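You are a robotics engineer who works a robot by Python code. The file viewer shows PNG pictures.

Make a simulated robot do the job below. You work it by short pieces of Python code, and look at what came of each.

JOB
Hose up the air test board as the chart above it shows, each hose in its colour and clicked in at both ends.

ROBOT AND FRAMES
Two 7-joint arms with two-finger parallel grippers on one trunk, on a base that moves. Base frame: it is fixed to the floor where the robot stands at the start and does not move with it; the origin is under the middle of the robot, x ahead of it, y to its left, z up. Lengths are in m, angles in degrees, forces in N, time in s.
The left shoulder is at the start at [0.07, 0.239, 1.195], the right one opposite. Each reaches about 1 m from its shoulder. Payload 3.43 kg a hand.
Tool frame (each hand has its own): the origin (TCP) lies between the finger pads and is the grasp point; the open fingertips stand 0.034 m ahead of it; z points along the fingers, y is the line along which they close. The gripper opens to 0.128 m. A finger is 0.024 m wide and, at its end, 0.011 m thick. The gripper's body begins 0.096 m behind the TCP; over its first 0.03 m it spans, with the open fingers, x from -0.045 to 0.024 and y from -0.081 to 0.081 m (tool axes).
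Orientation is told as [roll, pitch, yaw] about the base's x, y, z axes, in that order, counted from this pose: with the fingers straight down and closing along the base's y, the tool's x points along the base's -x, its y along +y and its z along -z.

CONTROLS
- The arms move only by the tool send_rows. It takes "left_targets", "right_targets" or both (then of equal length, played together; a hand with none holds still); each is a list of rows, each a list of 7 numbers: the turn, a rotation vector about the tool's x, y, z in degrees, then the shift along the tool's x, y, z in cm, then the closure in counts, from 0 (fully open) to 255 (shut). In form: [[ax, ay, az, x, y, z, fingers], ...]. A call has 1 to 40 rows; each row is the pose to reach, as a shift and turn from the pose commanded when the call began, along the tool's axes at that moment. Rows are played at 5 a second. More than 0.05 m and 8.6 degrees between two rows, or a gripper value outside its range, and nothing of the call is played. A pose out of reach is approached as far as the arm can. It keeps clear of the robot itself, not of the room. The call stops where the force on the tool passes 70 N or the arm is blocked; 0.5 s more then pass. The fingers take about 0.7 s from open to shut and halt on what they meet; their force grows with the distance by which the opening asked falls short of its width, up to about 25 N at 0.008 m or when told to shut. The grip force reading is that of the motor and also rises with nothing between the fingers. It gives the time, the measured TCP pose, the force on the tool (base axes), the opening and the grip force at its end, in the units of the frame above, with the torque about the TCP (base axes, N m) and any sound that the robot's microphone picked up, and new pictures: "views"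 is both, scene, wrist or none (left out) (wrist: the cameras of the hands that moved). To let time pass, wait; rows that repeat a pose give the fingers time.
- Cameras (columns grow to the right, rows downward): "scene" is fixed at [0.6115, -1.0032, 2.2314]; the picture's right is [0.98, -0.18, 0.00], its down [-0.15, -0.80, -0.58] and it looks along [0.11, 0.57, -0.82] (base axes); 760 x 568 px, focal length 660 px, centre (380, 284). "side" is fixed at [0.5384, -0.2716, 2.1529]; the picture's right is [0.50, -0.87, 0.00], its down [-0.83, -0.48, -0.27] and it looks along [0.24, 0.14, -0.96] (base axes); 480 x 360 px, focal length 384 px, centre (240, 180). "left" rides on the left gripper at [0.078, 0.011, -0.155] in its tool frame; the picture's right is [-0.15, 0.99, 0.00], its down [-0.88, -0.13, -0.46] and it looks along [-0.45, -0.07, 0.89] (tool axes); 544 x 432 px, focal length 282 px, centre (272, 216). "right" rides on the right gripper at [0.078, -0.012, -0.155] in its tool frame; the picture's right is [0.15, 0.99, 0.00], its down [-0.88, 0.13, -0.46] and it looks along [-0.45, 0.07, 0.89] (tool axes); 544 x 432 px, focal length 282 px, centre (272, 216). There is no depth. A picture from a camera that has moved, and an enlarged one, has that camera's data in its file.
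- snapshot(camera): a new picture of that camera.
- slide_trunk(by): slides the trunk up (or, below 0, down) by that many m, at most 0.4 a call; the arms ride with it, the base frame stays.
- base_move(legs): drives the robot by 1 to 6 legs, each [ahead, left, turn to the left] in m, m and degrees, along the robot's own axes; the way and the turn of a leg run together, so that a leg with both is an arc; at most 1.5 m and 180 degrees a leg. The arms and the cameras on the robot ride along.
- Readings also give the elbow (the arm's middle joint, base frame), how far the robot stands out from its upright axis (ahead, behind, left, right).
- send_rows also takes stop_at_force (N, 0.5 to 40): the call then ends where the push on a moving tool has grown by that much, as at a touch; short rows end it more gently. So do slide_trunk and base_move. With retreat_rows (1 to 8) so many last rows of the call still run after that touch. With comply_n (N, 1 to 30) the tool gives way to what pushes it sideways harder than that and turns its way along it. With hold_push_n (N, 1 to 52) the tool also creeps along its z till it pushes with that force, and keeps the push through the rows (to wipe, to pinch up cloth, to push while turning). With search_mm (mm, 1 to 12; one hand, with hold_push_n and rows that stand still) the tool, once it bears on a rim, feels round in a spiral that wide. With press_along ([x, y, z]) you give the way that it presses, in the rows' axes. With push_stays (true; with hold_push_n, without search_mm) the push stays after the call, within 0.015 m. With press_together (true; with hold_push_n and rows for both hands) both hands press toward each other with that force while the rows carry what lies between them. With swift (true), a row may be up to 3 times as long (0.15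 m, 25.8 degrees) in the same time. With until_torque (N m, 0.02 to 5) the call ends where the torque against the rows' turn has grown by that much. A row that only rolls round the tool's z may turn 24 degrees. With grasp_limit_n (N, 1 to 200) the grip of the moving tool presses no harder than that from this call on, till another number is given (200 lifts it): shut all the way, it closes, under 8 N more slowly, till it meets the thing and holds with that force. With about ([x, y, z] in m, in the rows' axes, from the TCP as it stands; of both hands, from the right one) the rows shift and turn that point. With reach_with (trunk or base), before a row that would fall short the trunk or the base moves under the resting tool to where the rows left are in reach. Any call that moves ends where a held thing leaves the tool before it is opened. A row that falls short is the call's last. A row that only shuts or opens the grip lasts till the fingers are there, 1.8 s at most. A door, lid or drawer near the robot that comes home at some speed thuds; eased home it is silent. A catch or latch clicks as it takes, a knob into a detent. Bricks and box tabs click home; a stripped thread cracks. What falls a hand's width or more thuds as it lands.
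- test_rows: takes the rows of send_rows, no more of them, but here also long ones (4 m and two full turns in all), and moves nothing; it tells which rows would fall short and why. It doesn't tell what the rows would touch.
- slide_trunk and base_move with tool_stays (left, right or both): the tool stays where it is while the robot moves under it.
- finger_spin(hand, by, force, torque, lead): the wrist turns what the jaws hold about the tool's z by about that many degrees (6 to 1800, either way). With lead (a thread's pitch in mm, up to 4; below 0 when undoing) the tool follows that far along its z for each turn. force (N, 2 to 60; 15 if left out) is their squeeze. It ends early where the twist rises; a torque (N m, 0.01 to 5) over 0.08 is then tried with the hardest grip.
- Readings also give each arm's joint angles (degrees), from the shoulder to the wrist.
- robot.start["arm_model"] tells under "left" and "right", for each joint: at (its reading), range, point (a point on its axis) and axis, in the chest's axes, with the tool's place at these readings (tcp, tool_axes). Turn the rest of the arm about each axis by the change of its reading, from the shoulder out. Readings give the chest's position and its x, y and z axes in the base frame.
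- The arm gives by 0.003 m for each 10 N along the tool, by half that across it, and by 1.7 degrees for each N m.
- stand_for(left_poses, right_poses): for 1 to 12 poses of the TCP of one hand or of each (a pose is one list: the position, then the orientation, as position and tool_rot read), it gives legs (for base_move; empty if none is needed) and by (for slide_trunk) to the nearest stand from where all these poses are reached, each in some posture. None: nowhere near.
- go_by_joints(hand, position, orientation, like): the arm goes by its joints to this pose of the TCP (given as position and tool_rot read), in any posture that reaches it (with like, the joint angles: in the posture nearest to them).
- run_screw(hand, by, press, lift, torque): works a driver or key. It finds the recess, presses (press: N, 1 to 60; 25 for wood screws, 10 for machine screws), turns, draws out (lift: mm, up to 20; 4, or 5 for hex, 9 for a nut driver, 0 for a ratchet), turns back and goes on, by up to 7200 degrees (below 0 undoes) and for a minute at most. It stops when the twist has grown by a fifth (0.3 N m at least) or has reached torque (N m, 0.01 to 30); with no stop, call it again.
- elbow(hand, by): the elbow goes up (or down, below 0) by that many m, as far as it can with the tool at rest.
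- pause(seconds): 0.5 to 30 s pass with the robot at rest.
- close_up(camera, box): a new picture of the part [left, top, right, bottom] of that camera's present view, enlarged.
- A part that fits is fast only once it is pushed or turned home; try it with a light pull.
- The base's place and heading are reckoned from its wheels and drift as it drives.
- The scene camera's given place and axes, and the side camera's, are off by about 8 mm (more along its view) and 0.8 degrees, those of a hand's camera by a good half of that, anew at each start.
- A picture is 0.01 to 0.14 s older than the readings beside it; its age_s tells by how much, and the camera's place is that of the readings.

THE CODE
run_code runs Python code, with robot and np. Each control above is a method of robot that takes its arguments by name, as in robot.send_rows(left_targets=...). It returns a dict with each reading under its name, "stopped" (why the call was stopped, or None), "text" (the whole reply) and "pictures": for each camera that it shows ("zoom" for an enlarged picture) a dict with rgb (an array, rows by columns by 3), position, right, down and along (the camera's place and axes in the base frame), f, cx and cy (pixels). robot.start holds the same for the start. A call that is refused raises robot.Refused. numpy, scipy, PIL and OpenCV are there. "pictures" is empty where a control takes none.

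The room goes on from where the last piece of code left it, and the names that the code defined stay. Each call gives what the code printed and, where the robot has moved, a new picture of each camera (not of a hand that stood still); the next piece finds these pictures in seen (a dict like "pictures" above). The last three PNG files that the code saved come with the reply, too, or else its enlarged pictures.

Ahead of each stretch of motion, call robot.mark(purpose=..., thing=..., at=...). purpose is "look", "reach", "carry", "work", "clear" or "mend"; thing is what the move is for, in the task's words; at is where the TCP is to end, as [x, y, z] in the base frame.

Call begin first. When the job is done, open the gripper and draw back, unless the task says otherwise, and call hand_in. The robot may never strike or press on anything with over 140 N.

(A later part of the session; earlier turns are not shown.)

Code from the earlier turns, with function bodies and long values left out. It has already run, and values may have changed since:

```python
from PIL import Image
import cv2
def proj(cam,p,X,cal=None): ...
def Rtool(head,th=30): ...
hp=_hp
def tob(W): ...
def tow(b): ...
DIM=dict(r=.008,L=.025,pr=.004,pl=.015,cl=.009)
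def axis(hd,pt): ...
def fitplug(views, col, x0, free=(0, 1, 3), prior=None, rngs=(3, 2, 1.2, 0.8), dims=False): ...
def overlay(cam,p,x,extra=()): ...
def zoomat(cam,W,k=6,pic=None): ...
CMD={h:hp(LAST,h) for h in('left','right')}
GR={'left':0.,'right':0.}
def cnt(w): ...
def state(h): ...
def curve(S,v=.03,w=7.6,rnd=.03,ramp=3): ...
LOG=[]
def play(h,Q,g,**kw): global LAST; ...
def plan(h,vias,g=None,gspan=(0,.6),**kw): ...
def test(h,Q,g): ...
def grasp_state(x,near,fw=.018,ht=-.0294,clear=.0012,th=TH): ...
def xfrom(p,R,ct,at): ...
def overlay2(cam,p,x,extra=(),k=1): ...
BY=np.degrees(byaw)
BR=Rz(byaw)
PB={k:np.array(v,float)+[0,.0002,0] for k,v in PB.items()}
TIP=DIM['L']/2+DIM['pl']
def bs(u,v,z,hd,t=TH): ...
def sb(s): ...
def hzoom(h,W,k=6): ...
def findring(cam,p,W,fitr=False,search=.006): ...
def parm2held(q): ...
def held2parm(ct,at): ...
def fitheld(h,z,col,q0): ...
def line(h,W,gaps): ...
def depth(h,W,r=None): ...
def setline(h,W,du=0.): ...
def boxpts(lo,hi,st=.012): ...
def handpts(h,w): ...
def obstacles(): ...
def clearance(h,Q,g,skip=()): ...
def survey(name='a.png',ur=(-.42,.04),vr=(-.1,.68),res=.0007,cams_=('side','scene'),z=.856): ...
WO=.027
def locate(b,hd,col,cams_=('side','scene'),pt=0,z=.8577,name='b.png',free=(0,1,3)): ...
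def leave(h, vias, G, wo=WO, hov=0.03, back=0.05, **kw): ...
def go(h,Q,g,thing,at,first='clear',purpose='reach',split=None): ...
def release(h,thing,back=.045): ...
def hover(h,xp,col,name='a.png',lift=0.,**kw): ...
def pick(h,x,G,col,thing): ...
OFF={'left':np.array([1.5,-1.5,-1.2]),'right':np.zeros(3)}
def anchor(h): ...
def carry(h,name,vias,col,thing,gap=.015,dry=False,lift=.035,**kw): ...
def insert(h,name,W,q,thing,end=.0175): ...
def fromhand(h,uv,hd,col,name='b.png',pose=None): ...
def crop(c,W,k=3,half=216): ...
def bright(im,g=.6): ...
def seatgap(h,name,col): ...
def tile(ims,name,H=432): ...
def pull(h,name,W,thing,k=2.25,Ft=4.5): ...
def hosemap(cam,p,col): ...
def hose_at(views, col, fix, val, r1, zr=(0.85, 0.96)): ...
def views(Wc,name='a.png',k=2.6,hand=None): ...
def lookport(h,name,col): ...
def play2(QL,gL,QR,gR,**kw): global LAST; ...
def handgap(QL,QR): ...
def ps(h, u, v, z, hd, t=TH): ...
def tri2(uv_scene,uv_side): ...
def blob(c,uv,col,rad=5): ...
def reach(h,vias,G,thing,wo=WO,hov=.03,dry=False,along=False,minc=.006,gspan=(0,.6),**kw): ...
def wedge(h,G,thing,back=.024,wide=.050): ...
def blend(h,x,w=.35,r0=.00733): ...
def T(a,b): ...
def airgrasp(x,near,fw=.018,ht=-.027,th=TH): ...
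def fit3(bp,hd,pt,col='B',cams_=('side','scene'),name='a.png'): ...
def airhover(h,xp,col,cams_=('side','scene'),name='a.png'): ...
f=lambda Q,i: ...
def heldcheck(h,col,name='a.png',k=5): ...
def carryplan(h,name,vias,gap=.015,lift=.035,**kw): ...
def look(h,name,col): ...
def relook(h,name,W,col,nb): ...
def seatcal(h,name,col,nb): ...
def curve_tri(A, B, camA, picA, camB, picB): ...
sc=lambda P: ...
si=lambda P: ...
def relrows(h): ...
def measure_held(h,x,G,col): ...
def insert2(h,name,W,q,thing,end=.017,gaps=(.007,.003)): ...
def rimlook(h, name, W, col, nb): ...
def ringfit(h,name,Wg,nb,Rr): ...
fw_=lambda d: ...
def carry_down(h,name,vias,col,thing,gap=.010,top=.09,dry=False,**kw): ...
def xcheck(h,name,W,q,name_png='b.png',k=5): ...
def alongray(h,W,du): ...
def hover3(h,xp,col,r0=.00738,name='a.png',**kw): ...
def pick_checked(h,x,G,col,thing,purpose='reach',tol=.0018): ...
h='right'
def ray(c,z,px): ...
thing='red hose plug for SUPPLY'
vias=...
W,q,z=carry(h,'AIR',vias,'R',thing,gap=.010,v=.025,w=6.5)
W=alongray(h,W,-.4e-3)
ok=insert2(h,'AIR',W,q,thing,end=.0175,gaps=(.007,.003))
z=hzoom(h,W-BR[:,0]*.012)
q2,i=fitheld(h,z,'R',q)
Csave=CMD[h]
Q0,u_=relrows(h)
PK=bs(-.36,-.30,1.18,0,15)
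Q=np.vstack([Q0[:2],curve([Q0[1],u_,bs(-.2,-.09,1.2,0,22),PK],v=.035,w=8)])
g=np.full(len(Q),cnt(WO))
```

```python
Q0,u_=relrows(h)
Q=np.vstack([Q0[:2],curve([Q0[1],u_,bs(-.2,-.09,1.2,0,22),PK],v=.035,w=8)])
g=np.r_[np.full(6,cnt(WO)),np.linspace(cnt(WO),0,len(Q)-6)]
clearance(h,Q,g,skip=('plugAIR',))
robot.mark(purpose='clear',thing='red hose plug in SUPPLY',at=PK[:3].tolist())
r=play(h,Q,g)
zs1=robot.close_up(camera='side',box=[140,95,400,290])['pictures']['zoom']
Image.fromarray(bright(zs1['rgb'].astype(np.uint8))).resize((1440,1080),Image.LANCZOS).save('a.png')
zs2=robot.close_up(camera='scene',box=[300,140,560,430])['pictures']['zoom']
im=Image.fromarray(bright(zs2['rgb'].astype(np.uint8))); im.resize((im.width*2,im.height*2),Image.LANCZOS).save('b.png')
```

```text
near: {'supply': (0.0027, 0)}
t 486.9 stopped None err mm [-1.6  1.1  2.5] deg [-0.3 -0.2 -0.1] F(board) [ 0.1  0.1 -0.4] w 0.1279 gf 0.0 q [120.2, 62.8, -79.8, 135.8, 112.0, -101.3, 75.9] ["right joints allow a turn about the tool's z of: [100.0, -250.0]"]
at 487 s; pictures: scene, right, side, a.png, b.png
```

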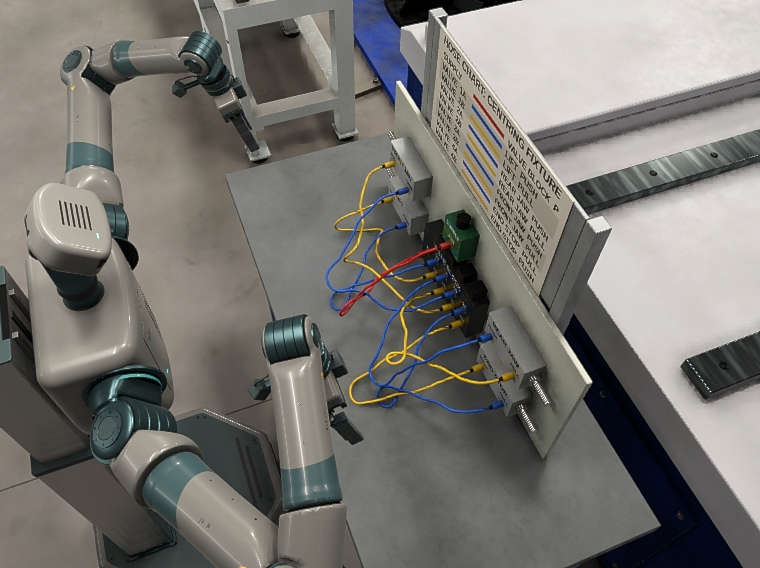

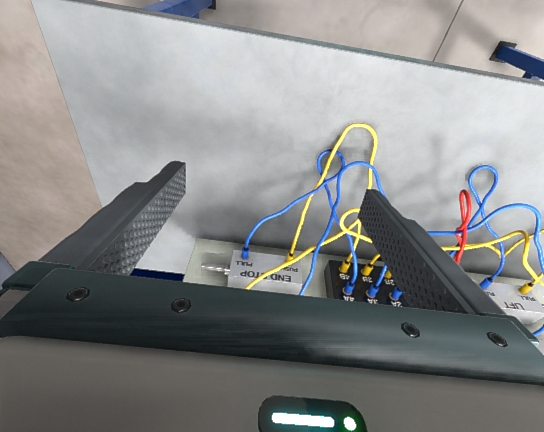

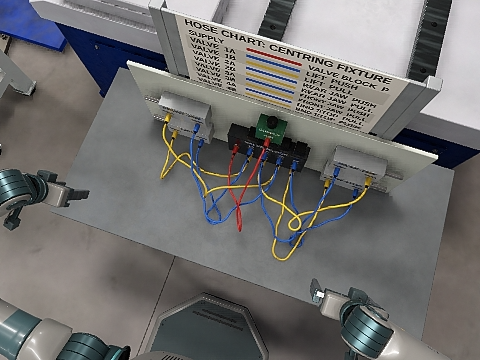

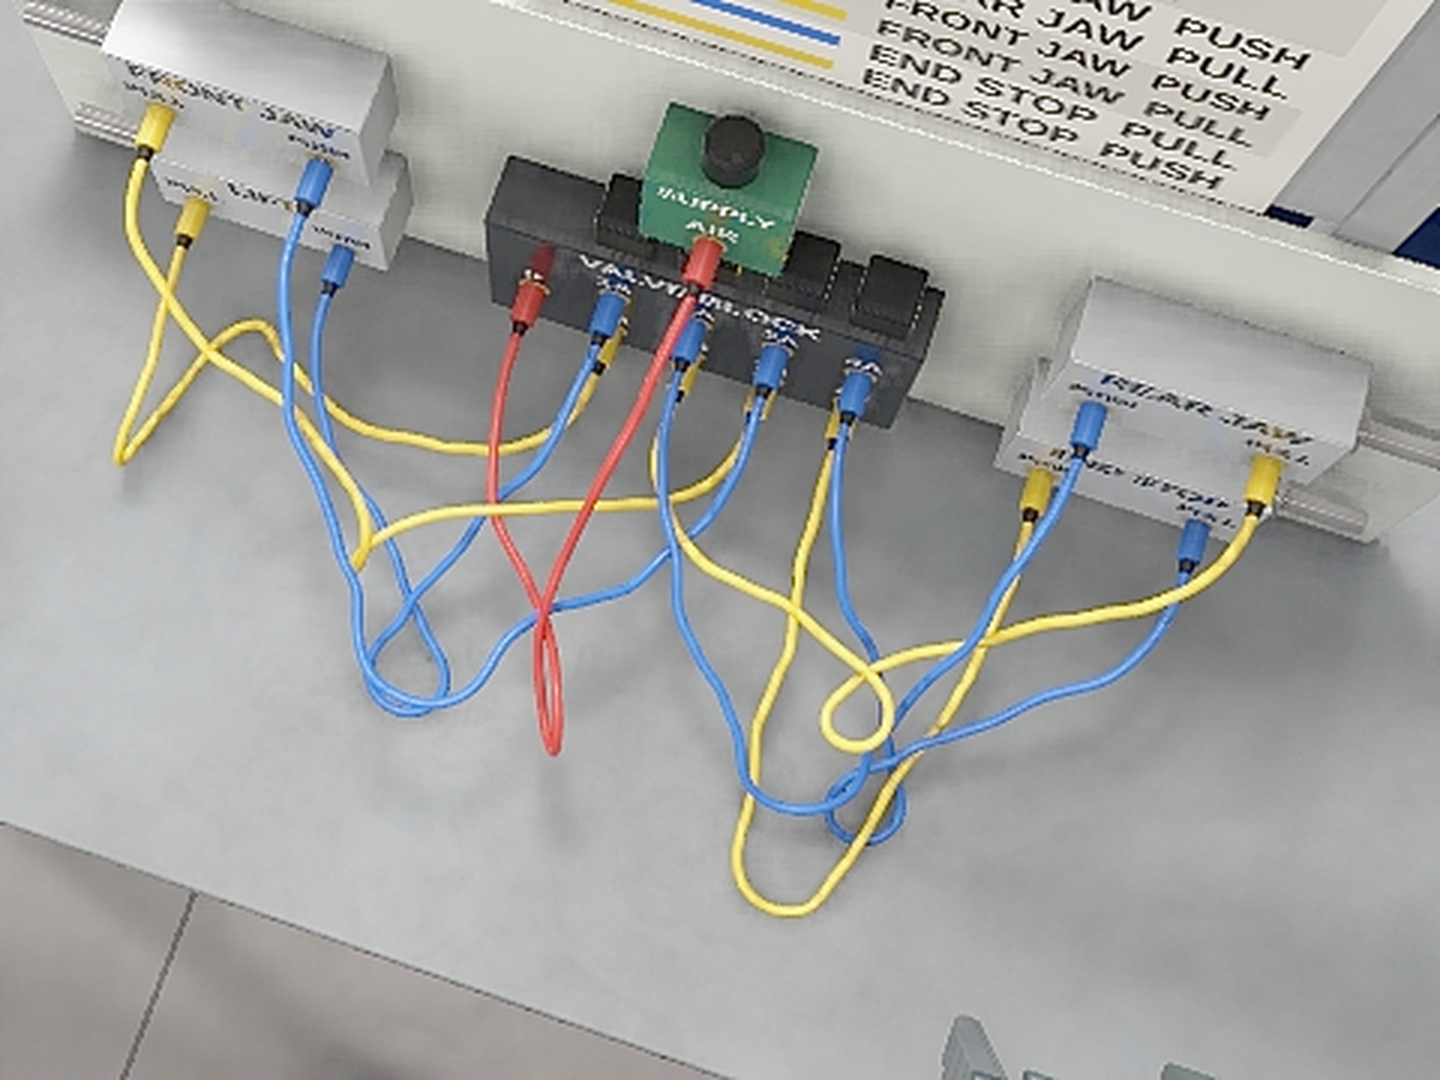

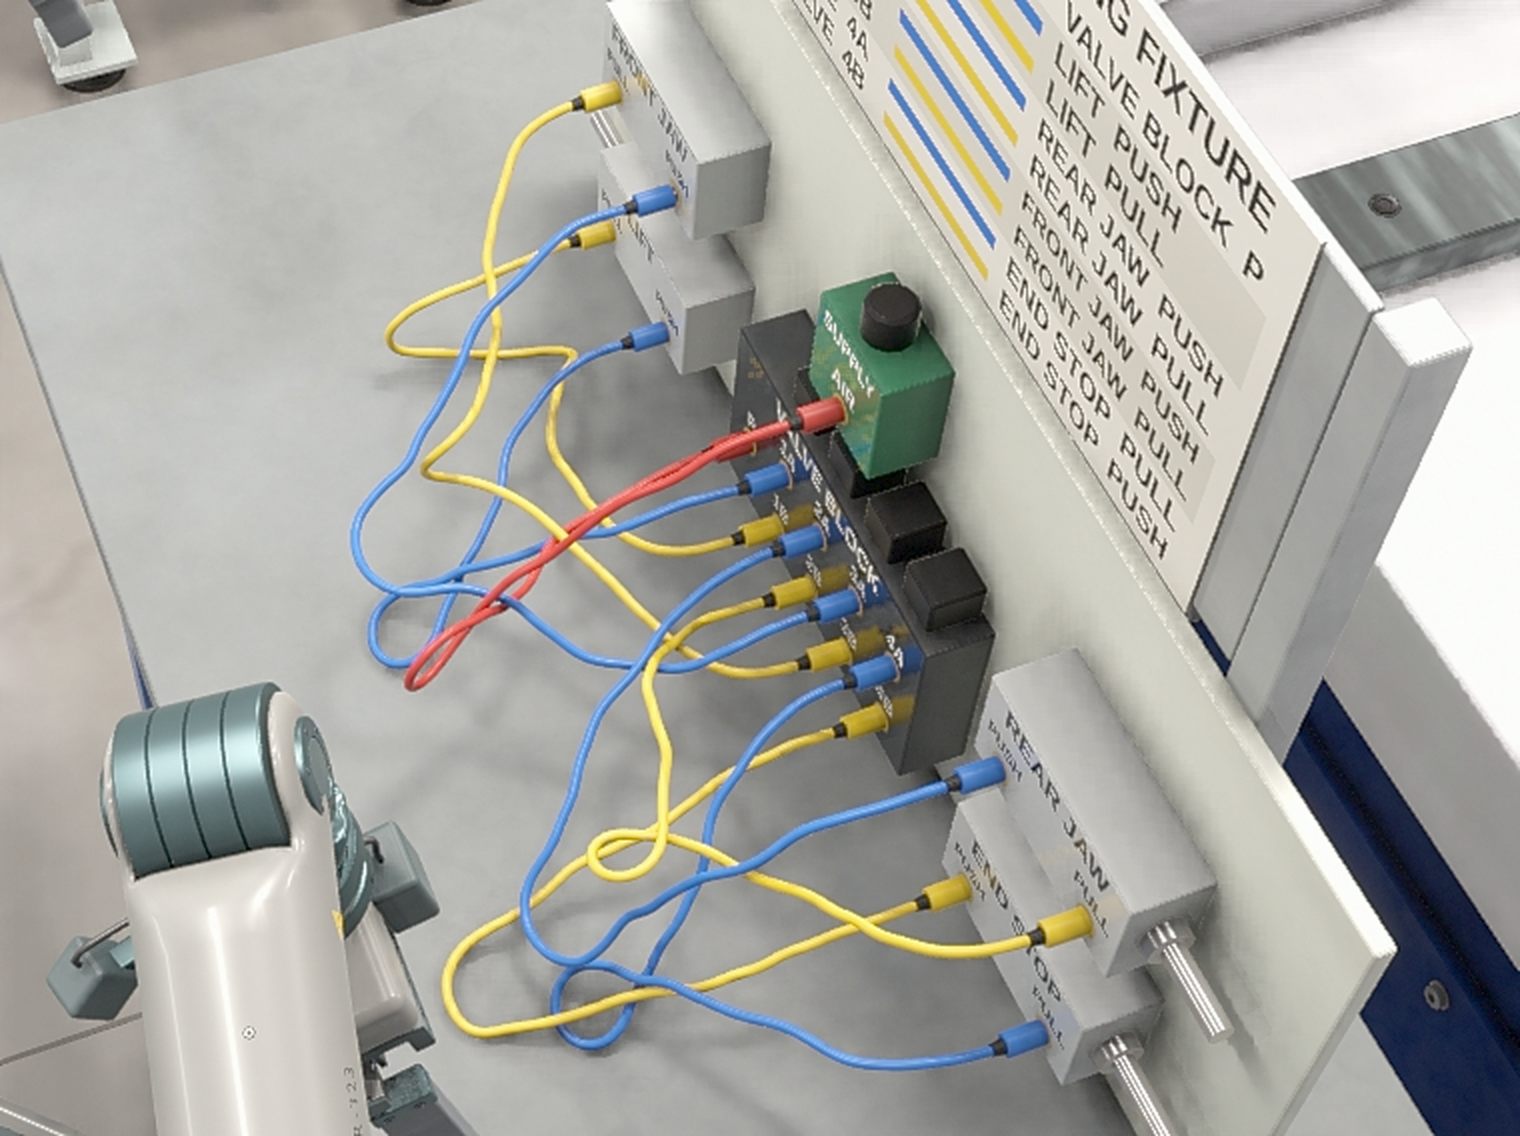

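```python
names=list(PB.keys()); print(names)
ts=[]
for n in names:
    Wn=tow(PB[n]); zz=zoomat('scene',Wn-BR[:,0]*.01); u=proj('scene',zz,Wn-BR[:,0]*.01).astype(int)
    im=np.pad(zz['rgb'].astype(np.uint8),((60,60),(60,60),(0,0)))[u[1]:u[1]+120,u[0]:u[0]+120]
    im=bright(cv2.resize(im,(270,270),interpolation=cv2.INTER_CUBIC)).copy(); cv2.putText(im,n,(5,22),cv2.FONT_HERSHEY_SIMPLEX,.7,(255,0,255),2); ts.append(im)
Image.fromarray(np.vstack([np.hstack(ts[i*6:i*6+6]) for i in range(3)])).save('a.png')
zc=robot.close_up(camera='side',box=[170,5,410,145])['pictures']['zoom']
im=Image.fromarray(zc['rgb'].astype(np.uint8)); im.resize((im.width*3,im.height*3),Image.LANCZOS).save('b.png')
```

```text
['P', 'AIR', '1A', '1B', '2A', '2B', '3A', '3B', '4A', '4B', 'LPUSH', 'LPULL', 'FPUSH', 'FPULL', 'RPUSH', 'RPULL', 'EPUSH', 'EPULL']
at 487 s; pictures: a.png, b.png
```

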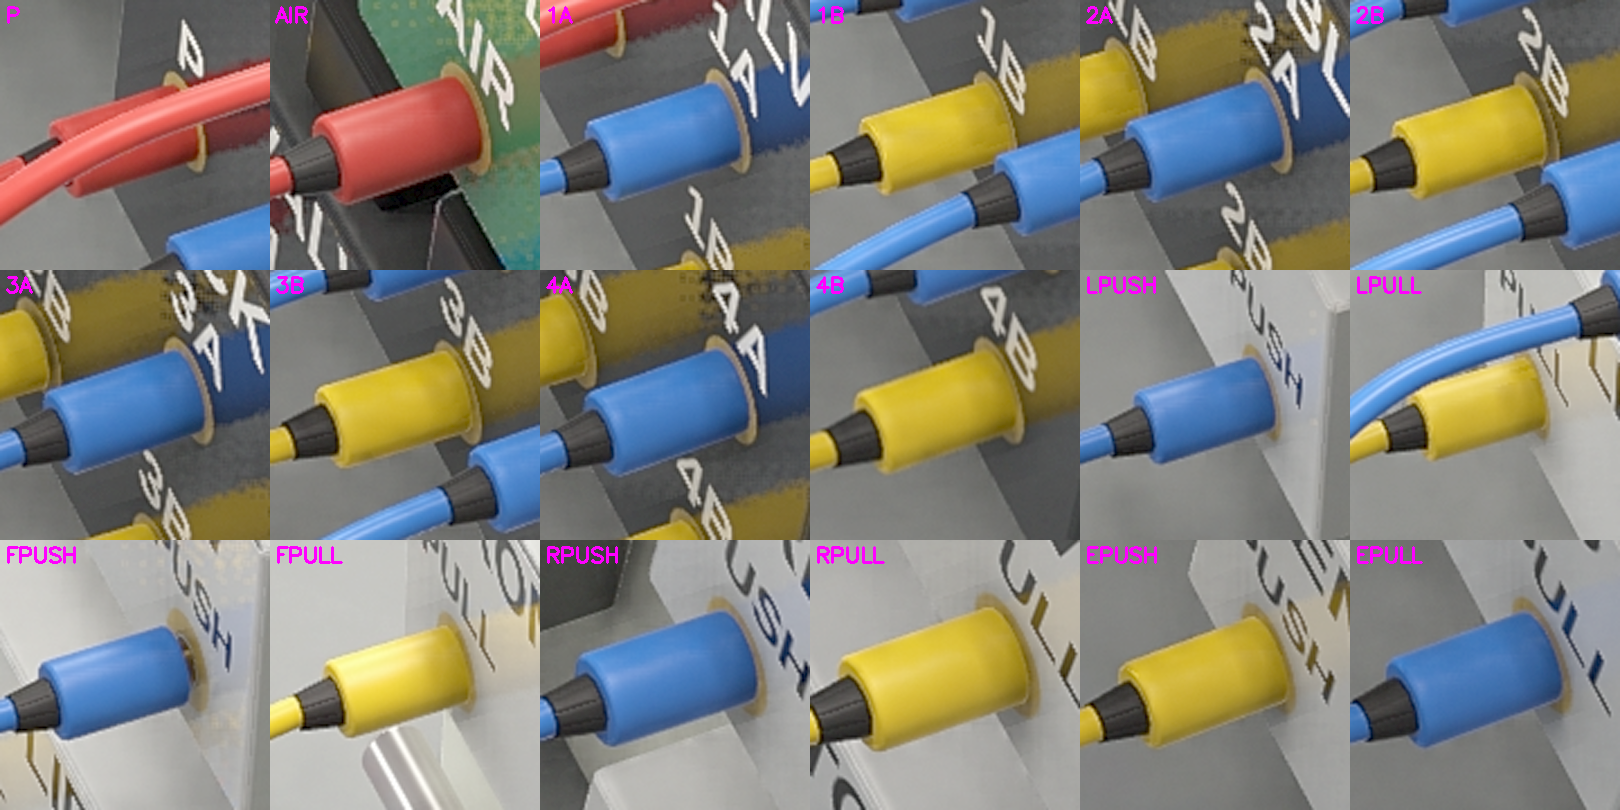

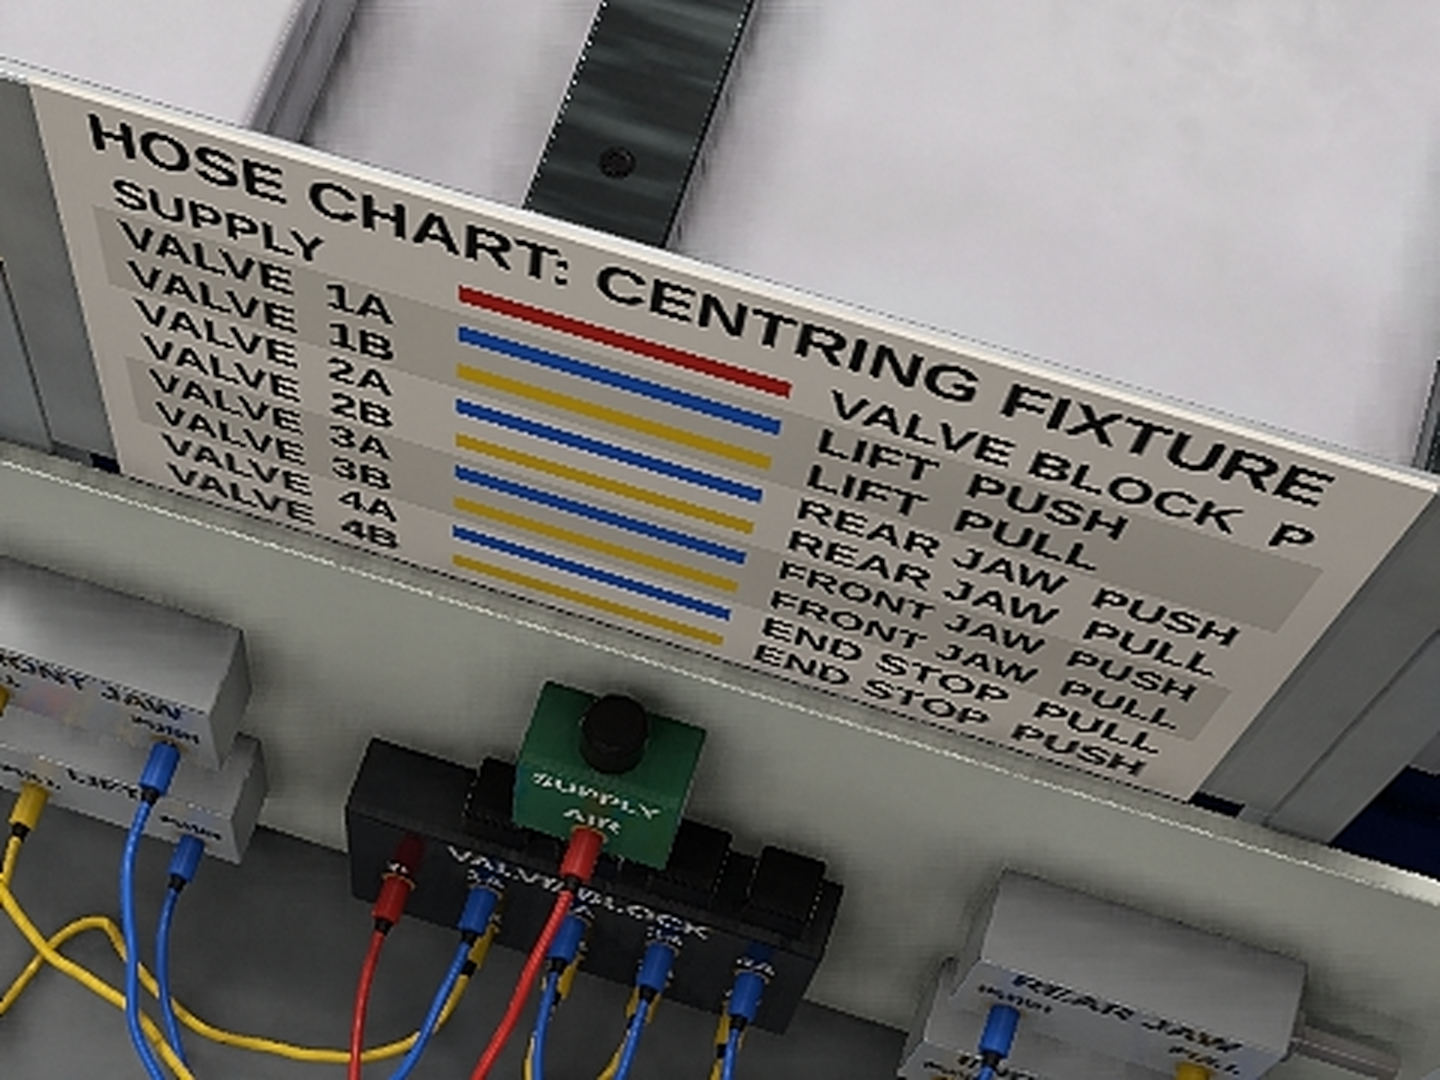

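```python
ims=[]
for n in ('FPUSH','LPUSH','FPULL'):
    row=[]
    for c in ('scene','side'):
        Wn=tow(PB[n]); zz=zoomat(c,Wn-BR[:,0]*.01); u=proj(c,zz,Wn-BR[:,0]*.01).astype(int)
        im=np.pad(zz['rgb'].astype(np.uint8),((60,60),(60,60),(0,0)))[u[1]:u[1]+120,u[0]:u[0]+120]
        row.append(bright(cv2.resize(im,(500,500),interpolation=cv2.INTER_CUBIC)))
    ims.append(np.vstack(row))
Image.fromarray(np.hstack(ims)).save('a.png')
colof=lambda n:'R' if n in('P','AIR') else 'B' if n in('1A','2A','3A','4A','LPUSH','FPUSH','RPUSH','EPULL') else 'Y'
FITS={}
for n in names:
    W0=tow(PB[n]+[-.0135,0,0]); vs=[(c,zoomat(c,W0),1) for c in('scene','side')]
    try:
        xx,i=fitplug(vs,colof(n),[*W0,BY,0],free=(0,1,2,3,4),rngs=(4,2,1.2)); FITS[n]=xx
        print(n,((tob(xx[:3])-PB[n])*1000).round(1),round(xx[3]-BY,1),round(xx[4],1),i)
    except Exception as e: print(n,e)
k=[i for i,l in enumerate(LOG) if 'snap' in l[2]][7]
for l in LOG[k-1:k+4]:
    print(l[0],sb(l[1]).round(4),[s for s in l[2].split('\n') if s.startswith((l[0]+'_position',l[0]+'_contact',l[0]+'_mean',l[0]+'_width','time','heard'))])
```

```text
P [-11.8   0.3  -0.7] 0.5 0.5 {'n': [66, 68], 'med': 0.11046411192410076}
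AIR [-11.3   0.2  -0.3] 0.0 1.6 {'n': [62, 68], 'med': 0.09313368363728369}
1A [-12.2   0.3  -1. ] -0.2 1.4 {'n': [68, 68], 'med': 0.05248996259669158}
1B [-11.7   0.7  -1. ] -0.6 -0.1 {'n': [67, 33], 'med': 0.0701876611874577}
2A [-12.    0.2  -0.7] -0.2 1.6 {'n': [68, 58], 'med': 0.05030929868769828}
2B [-13.3   0.3  -0.3] -0.2 -1.6 {'n': [66, 50], 'med': 0.07334269939149732}
3A [-12.    0.2  -0.6] -0.3 0.9 {'n': [68, 68], 'med': 0.08719640318162565}
3B [-11.9   0.9  -0.8] -1.7 -0.3 {'n': [64, 44], 'med': 0.0880547293623116}
4A [-11.9  -0.2  -0.4] 1.2 -1.1 {'n': [68, 68], 'med': 0.11420991678933959}
4B [-12.   -0.2  -0.4] 1.6 -1.7 {'n': [64, 49], 'med': 0.07547152285204253}
LPUSH [-12.    0.3  -0.6] 0.7 -0.3 {'n': [68, 68], 'med': 0.09561534567238847}
LPULL [-11.7   0.    0.5] 0.5 1.0 {'n': [68, 66], 'med': 0.1371804182081984}
FPUSH [-14.1   0.2  -0.6] 1.1 -0.3 {'n': [67, 68], 'med': 0.09868961052354039}
FPULL [-11.3   0.4  -0.8] 1.0 0.9 {'n': [65, 67], 'med': 0.14235962668119234}
RPUSH [-11.5   0.3  -0.1] -0.8 -0.7 {'n': [68, 68], 'med': 0.09936516087251403}
RPULL [-11.3   0.4  -0.4] -1.4 0.9 {'n': [63, 67], 'med': 0.13743058198187375}
EPUSH [-11.7  -0.2  -0.2] 0.9 -0.6 {'n': [64, 61], 'med': 0.08325578993750886}
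EPULL [-12.1   0.1  -0.1] -0.4 0.3 {'n': [67, 67], 'med': 0.09707598286944077}
right [-0.0724 -0.1958  0.8874 -5.7774 28.2163] ['time_s: 252.7', 'right_position: [0.9113, -0.3323, 0.8868]', 'right_contact_force: [-0.4, -0.8, 1.6]', 'right_mean force: [0.33, 0.06, 0.16]', 'right_width: 0.0136']
left [-0.0293  0.22    1.0893  0.     28.9757] ['time_s: 261.2', 'left_position: [0.8705, 0.0843, 1.0892]', 'left_contact_force: [-13.3, 0.3, 0.3]', 'left_width: 0.0136', 'heard: snap']
left [-0.0377  0.22    1.0893  0.     28.9757] ['time_s: 262.1', 'left_position: [0.8713, 0.0834, 1.0885]', 'left_contact_force: [4.9, 2.8, 0.5]', 'left_mean force: [4.33, 2.95, 1.89]', 'left_width: 0.0136']
right [-0.0271 -0.0497  1.0122  0.     27.9527] ['time_s: 264.5', 'right_position: [0.9141, -0.1808, 1.0122]', 'right_contact_force: [-2.6, -0.7, -0.1]', 'right_width: 0.0136']
right [-0.0483 -0.051   1.0131  0.     28.7095] ['time_s: 266.0', 'right_position: [0.9131, -0.1839, 1.0137]', 'right_contact_force: [-0.5, -0.6, -1.0]', 'right_width: 0.0136']
at 487 s; pictures: a.png
```

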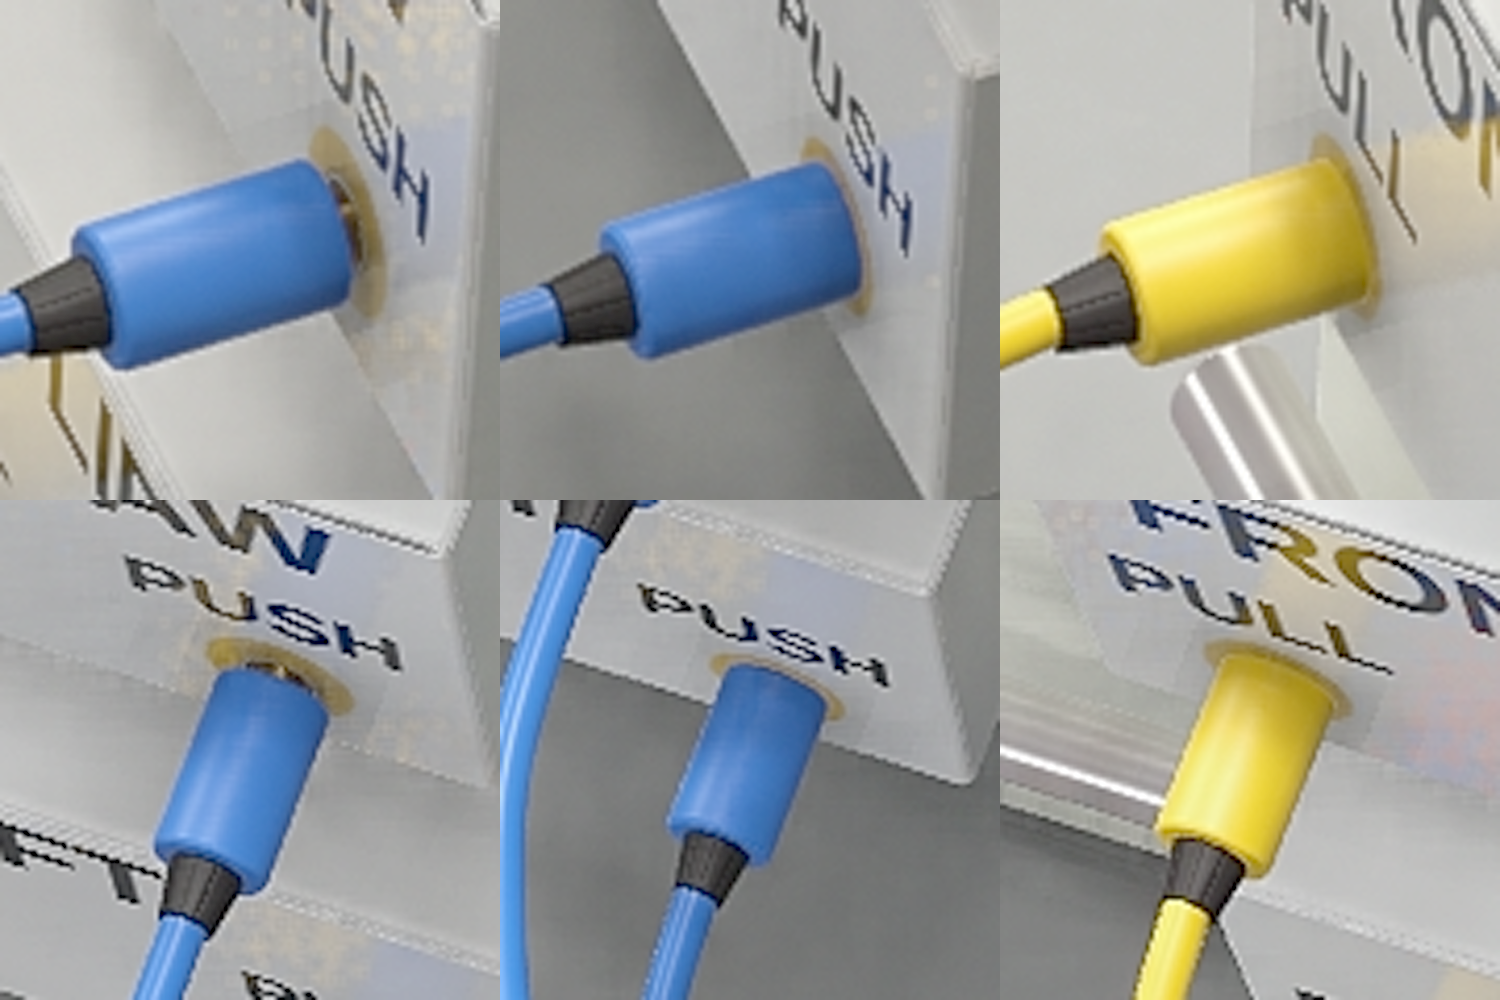

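```python
ims=[]
for n in ('1B','2B','3B'):
    row=[]
    for c in ('scene','side'):
        Wn=tow(PB[n]); zz=zoomat(c,Wn-BR[:,0]*.01); u=proj(c,zz,Wn-BR[:,0]*.01).astype(int)
        im=np.pad(zz['rgb'].astype(np.uint8),((60,60),(60,60),(0,0)))[u[1]:u[1]+120,u[0]:u[0]+120]
        row.append(bright(cv2.resize(im,(500,500),interpolation=cv2.INTER_CUBIC)))
    ims.append(np.vstack(row))
Image.fromarray(np.hstack(ims)).save('a.png')
for k in [i for i,l in enumerate(LOG) if 'snap' in l[2]]:
    s=''
    for l in LOG[k:k+2]:
        d=dict(x.split(': ',1) for x in l[2].split('\n') if ': ' in x)
        s+=' | %s cmd %s at %s F %s'%(l[0],sb(l[1])[:3].round(4),tob(np.array(eval(d[l[0]+'_position']))).round(4)[0],(np.array(eval(d[l[0]+'_contact_force']))@BR).round(1))
    print(s)
print(OFF, GR, TIP, DIM)
```

```text
| left cmd [-0.0239  0.0498  0.9597] at -0.0272 F [-10.5   0.5  -1.1] | left cmd [-0.0287  0.0498  0.9597] at -0.0275 F [ 1.5 -0.1 -0.6]
 | left cmd [-0.0284  0.2212  0.9608] at -0.0323 F [-14.5   2.3   2.9] | left cmd [-0.0356  0.2212  0.9608] at -0.0328 F [0.4 0.6 1.9]
 | left cmd [-0.0243  0.0502  1.0116] at -0.0288 F [-14.2   1.3   1.2] | left cmd [-0.0326  0.0502  1.0116] at -0.0291 F [5.  0.9 2.8]
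 | left cmd [-0.0273  0.3168  0.9609] at -0.0321 F [-13.4   1.8   1.5] | left cmd [-0.0352  0.3168  0.9609] at -0.0329 F [ 5.7  3.6 -0.3]
 | left cmd [-0.0256  0.0976  0.9855] at -0.0292 F [-12.1   1.7   3.3] | left cmd [-0.033   0.0976  0.9855] at -0.0291 F [ 2.4 -0.1  0.9]
 | left cmd [-0.0243 -0.0518  0.9581] at -0.0291 F [-12.    1.9   2.7] | left cmd [-0.0322 -0.0518  0.9581] at -0.0306 F [4.5 0.1 1.2]
 | left cmd [-0.027   0.3163  1.0914] at -0.0328 F [-16.5  -0.3   1. ] | left cmd [-0.037   0.3163  1.0914] at -0.0341 F [ 5.2 -0.5  0.9]
 | left cmd [-0.0293  0.22    1.0893] at -0.0343 F [-13.    2.8   0.3] | left cmd [-0.0377  0.22    1.0893] at -0.0337 F [5.3 1.8 0.5]
 | right cmd [-0.0306 -0.0505  1.0127] at -0.0287 F [-8.7  0.1  0. ] | right cmd [-0.037  -0.0505  1.0127] at -0.0292 F [ 5.9  1.5 -3.2]
 | right cmd [-0.0301 -0.2232  0.9603] at -0.0349 F [-12.5  -1.    1.8] | right cmd [-0.0383 -0.2232  0.9603] at -0.0357 F [3.3 1.  1.3]
 | right cmd [-0.0314 -0.3181  0.9617] at -0.0347 F [-11.3   0.8   0.2] | right cmd [-0.039  -0.3181  0.9617] at -0.0359 F [ 6.9  0.4 -1.6]
 | left cmd [-0.0269 -0.1004  0.9592] at -0.0282 F [-9.8 -0.3 -1.8] | left cmd [-0.0332 -0.1004  0.9592] at -0.0286 F [ 2.4 -1.  -2.8]
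 | right cmd [-0.0254 -0.101   1.0109] at -0.0269 F [-7.6 -0.5  0.1] | right cmd [-0.0313 -0.101   1.0109] at -0.0272 F [ 5.9 -0.2 -3.4]
 | right cmd [-0.0221 -0.0013  0.9613] at -0.0263 F [-8.7 -0.7 -0.9] | right cmd [-0.0285 -0.0013  0.9613] at -0.027 F [ 7.5  1.1 -2.3]
 | right cmd [-0.022   0.      1.0145] at -0.0269 F [-12.9  -3.    1.2] | right cmd [-0.0304  0.      1.0145] at -0.0279 F [ 6.8 -0.8 -1. ]
 | right cmd [-0.0322 -0.3187  1.091 ] at -0.0352 F [-9.5 -1.7  1.2] | right cmd [-0.0389 -0.3187  1.091 ] at -0.0363 F [ 3.4 -2.4  0.9]
 | right cmd [-0.0303 -0.2214  1.0915] at -0.0357 F [-12.2  -2.3  -1.2] | right cmd [-0.0383 -0.2214  1.0915] at -0.035 F [ 4.9 -0.9 -2.6]
 | right cmd [-0.0232 -0.0013  1.1348] at -0.0296 F [-7.1  1.6 -0.3] | right cmd [-0.0289 -0.0013  1.1348] at -0.0298 F [ 3.1  2.8 -1.3]
{'left': array([ 1.7, -1. , -0.3]), 'right': array([ 1.4, -0.9,  0. ])} {'left': 135.46875, 'right': 0.0} 0.0254 {'r': 0.00737, 'L': 0.0248, 'pr': 0.0037, 'pl': 0.013, 'cl': 0.008}
at 487 s; pictures: a.png
```

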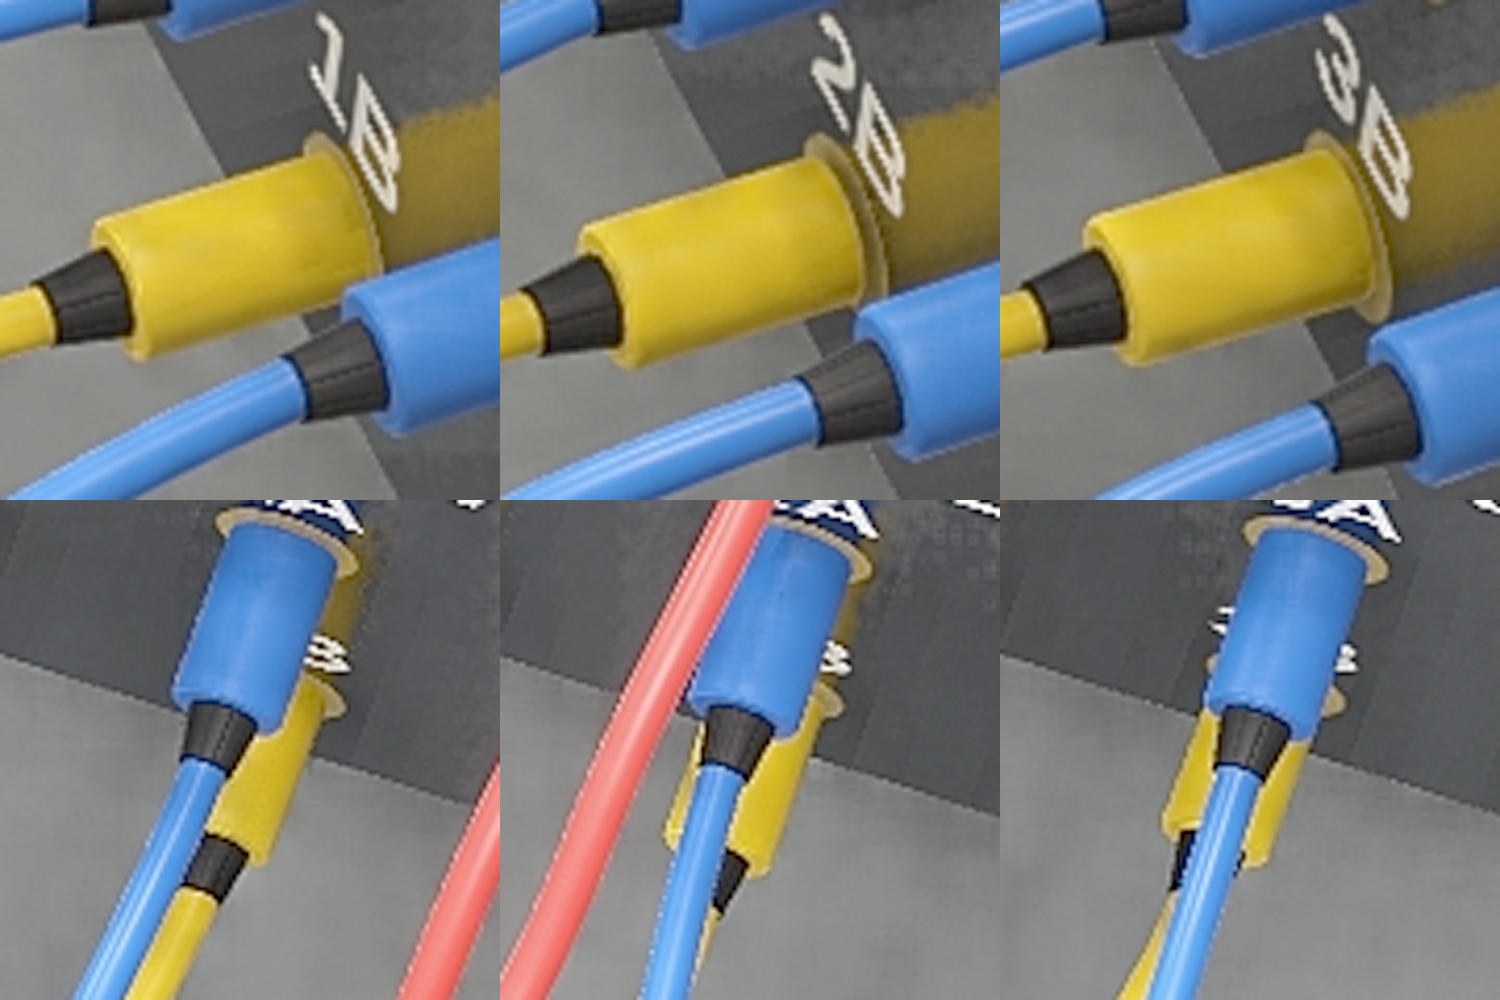

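```python
h='left'; thing='blue hose plug in FRONT JAW PUSH'
xp=np.array([*tow(PB['FPUSH']+OFF[h]*1e-3+[-.0141,0,0]),BY,0.])
G=grasp_state(xp,BY,fw=.018,ht=-.0305,clear=-1); print(sb(G))
bk=np.r_[-Rtool(*G[3:])[:,2],0,0]
Q,g=plan(h,[G+bk*.08,G+bk*.028],g=cnt(WO),v=.03)
c=clearance(h,Q,g,skip=('plugFPUSH',)); t=test(h,Q,g); print(handgap(Q,[state('right')]))
clearance(h,G[None]+np.r_[BR[:,0]*.003,0,0],[255],skip=('plugFPUSH',))
assert 'every row' in t and all(v[0]>.006 for v in c.values())
robot.mark(purpose='mend',thing=thing,at=G[:3].tolist()); r=play(h,Q,g)
z=hzoom(h,xp[:3])
x,i=fitplug([(h,z,1)],'B',xp,free=(0,1,2),rngs=(6,4,2)); print((tob(x[:3])-PB['FPUSH'])*1000,i)
Image.fromarray(overlay(h,z,x)).save('a.png')
```

```text
[-0.0354  0.2212  1.0906  0.     30.    ]
near: {'cyl11.0': (0.017, 16)}
17 rows: every row is in reach
0.42942196143173633
near: {'cyl11.0': (0.0, 0)}
t 491.5 stopped None err mm [-1.7  0.7  1.8] deg [ 0.  -0.   0.4] F(board) [-0.6  0.2 -0.5] w 0.0273 gf 0.0 q [121.5, 38.0, -116.6, 100.0, 86.4, -64.6, 62.7] ["left joints allow a turn about the tool's z of: [230.0, -110.0]"]
[-12.2915  -2.903   -1.5649] {'n': [67], 'med': 0.02685559831857788}
at 491 s; pictures: scene, left, side, a.png
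```

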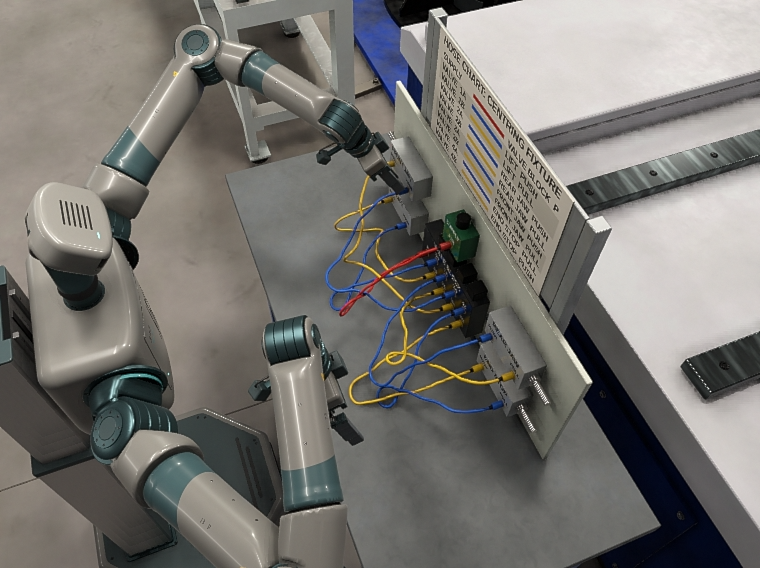

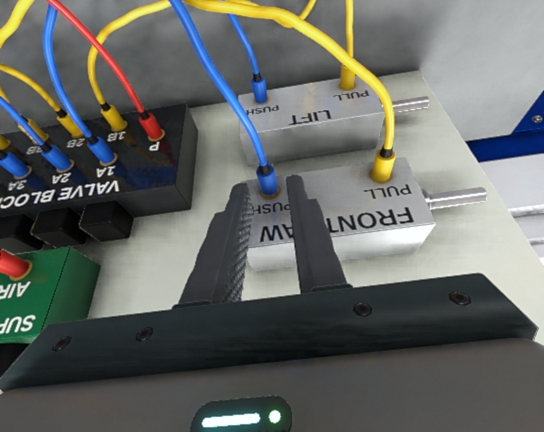

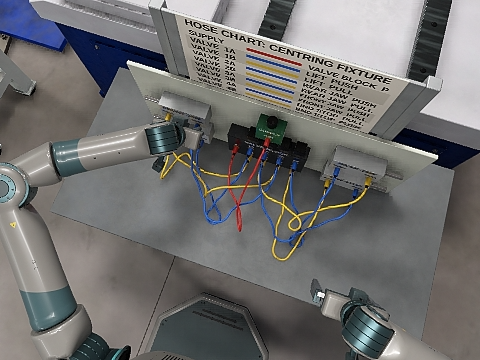

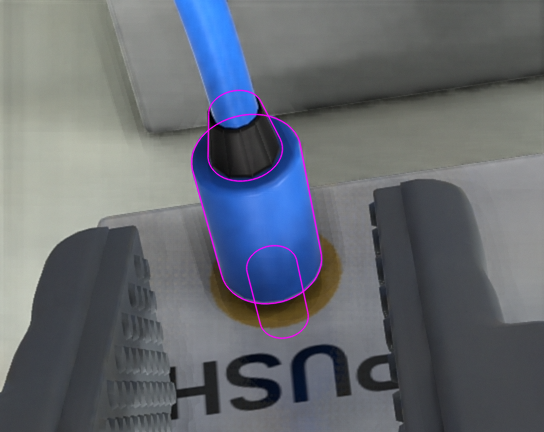

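```python
xm=x.copy(); xm[:3]=tow(PB['FPUSH']+np.array([-13.0,-2.5,-.8])*1e-3)
G=grasp_state(xm,BY,fw=.019,ht=-.0305,clear=-1); print(sb(G))
Q,g=plan(h,[G],v=.015,ramp=2); robot.mark(purpose='mend',thing=thing,at=G[:3].tolist()); r=play(h,Q,g)
z=hzoom(h,xm[:3]); x2,i=fitplug([(h,z,1)],'B',xm,free=(0,1,2),rngs=(5,3,1.5))
Rg=Rtool(*G[3:]); q0=held2parm((x2[:3]-G[:3])@Rg,axis(x2[3],x2[4])@Rg); print('before closing',(q0[:3]*1000).round(1),q0[3:].round(1),i)
Image.fromarray(overlay(h,z,x2)).save('a.png')
```

```text
[-0.037   0.2197  1.0901  0.     30.    ]
t 492.6 stopped None err mm [-1.5  1.1  3.1] deg [ 0.  -0.   0.2] F(board) [0.7 0.1 0. ] w 0.0273 gf 0.0 q [118.9, 37.3, -116.8, 98.6, 84.4, -63.0, 63.2] ["left joints allow a turn about the tool's z of: [230.0, -110.0]"]
before closing [ 20.9  -0.2 -32.4] [ 0. -0.] {'n': [66], 'med': 0.03945039690167156}
at 493 s; pictures: scene, left, side, a.png
```

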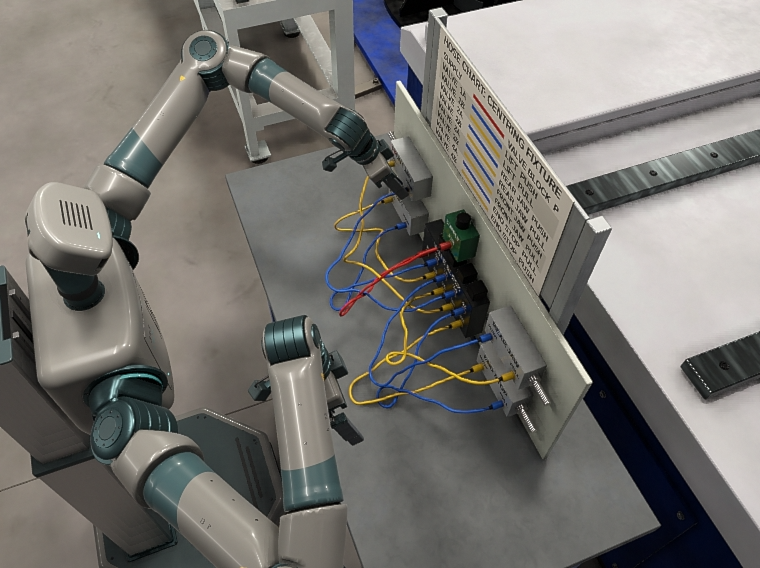

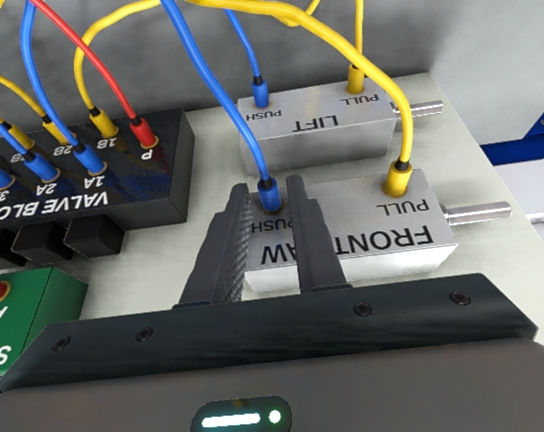

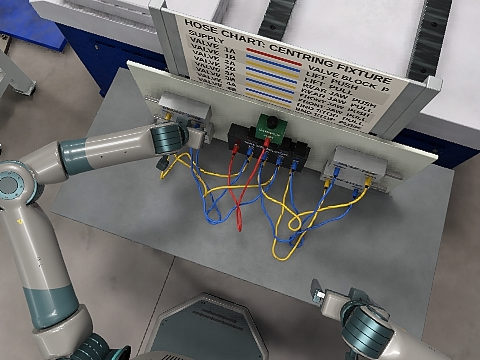

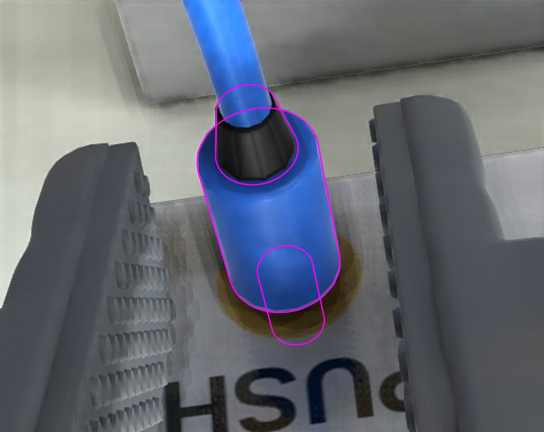

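```python
G2=G+np.r_[BR@np.array([.0015,-.0002,-.0022]),0,0]
robot.mark(purpose='mend',thing=thing,at=G2[:3].tolist())
r=play(h,np.array([G2,G2,G2]),np.array([GR[h],GR[h],255.]))
p_before=hp(r,h)[0]
Qp=np.array([G2+np.r_[BR[:,0]*d,0,0] for d in(.002,.004,.006,.0075,.009,.009)])
r=play(h,Qp,np.full(len(Qp),255),stop_at_force=22); print('advanced mm',(hp(r,h)[0]-p_before)@BR*1000)
def seat(n):
    W0=tow(PB[n]+[-.0135,0,0]); vs=[(c,zoomat(c,W0),1) for c in('scene','side')]
    xx,i=fitplug(vs,colof(n),[*W0,BY,0],free=(0,1,2,3,4),rngs=(4,2,1.2)); print(n,((tob(xx[:3])-PB[n])*1000).round(1),round(xx[3]-BY,1),round(xx[4],1),i)
def portview(n,name='b.png'):
    row=[]
    for c in ('scene','side'):
        Wn=tow(PB[n]); zz=zoomat(c,Wn-BR[:,0]*.01); u=proj(c,zz,Wn-BR[:,0]*.01).astype(int)
        im=np.pad(zz['rgb'].astype(np.uint8),((60,60),(60,60),(0,0)))[u[1]:u[1]+120,u[0]:u[0]+120]
        row.append(bright(cv2.resize(im,(500,500),interpolation=cv2.INTER_CUBIC)))
    Image.fromarray(np.hstack(row)).save(name)
portview('FPUSH'); Image.fromarray(hzoom(h,xm[:3])['rgb'].astype(np.uint8)).save('a.png')
```

```text
t 493.6 stopped None err mm [-1.5  1.4  4. ] deg [ 0.  -0.   0.2] F(board) [ 0.4 -0.4  0.6] w 0.0139 gf 25.2 q [118.6, 37.1, -116.8, 98.2, 84.3, -62.9, 62.9] ["left joints allow a turn about the tool's z of: [230.0, -110.0]"]
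t 495.0 stopped None err mm [-6.8  0.7  5. ] deg [-0.2  0.9  0.3] F(board) [-14.7   0.9   1.6] w 0.0139 gf 25.2 q [117.9, 36.5, -116.4, 96.2, 85.6, -63.2, 61.2] ["left joints allow a turn about the tool's z of: [230.0, -110.0]"]
advanced mm [ 3.7297 -0.7276  1.    ]
at 495 s; pictures: scene, left, side, b.png, a.png
```

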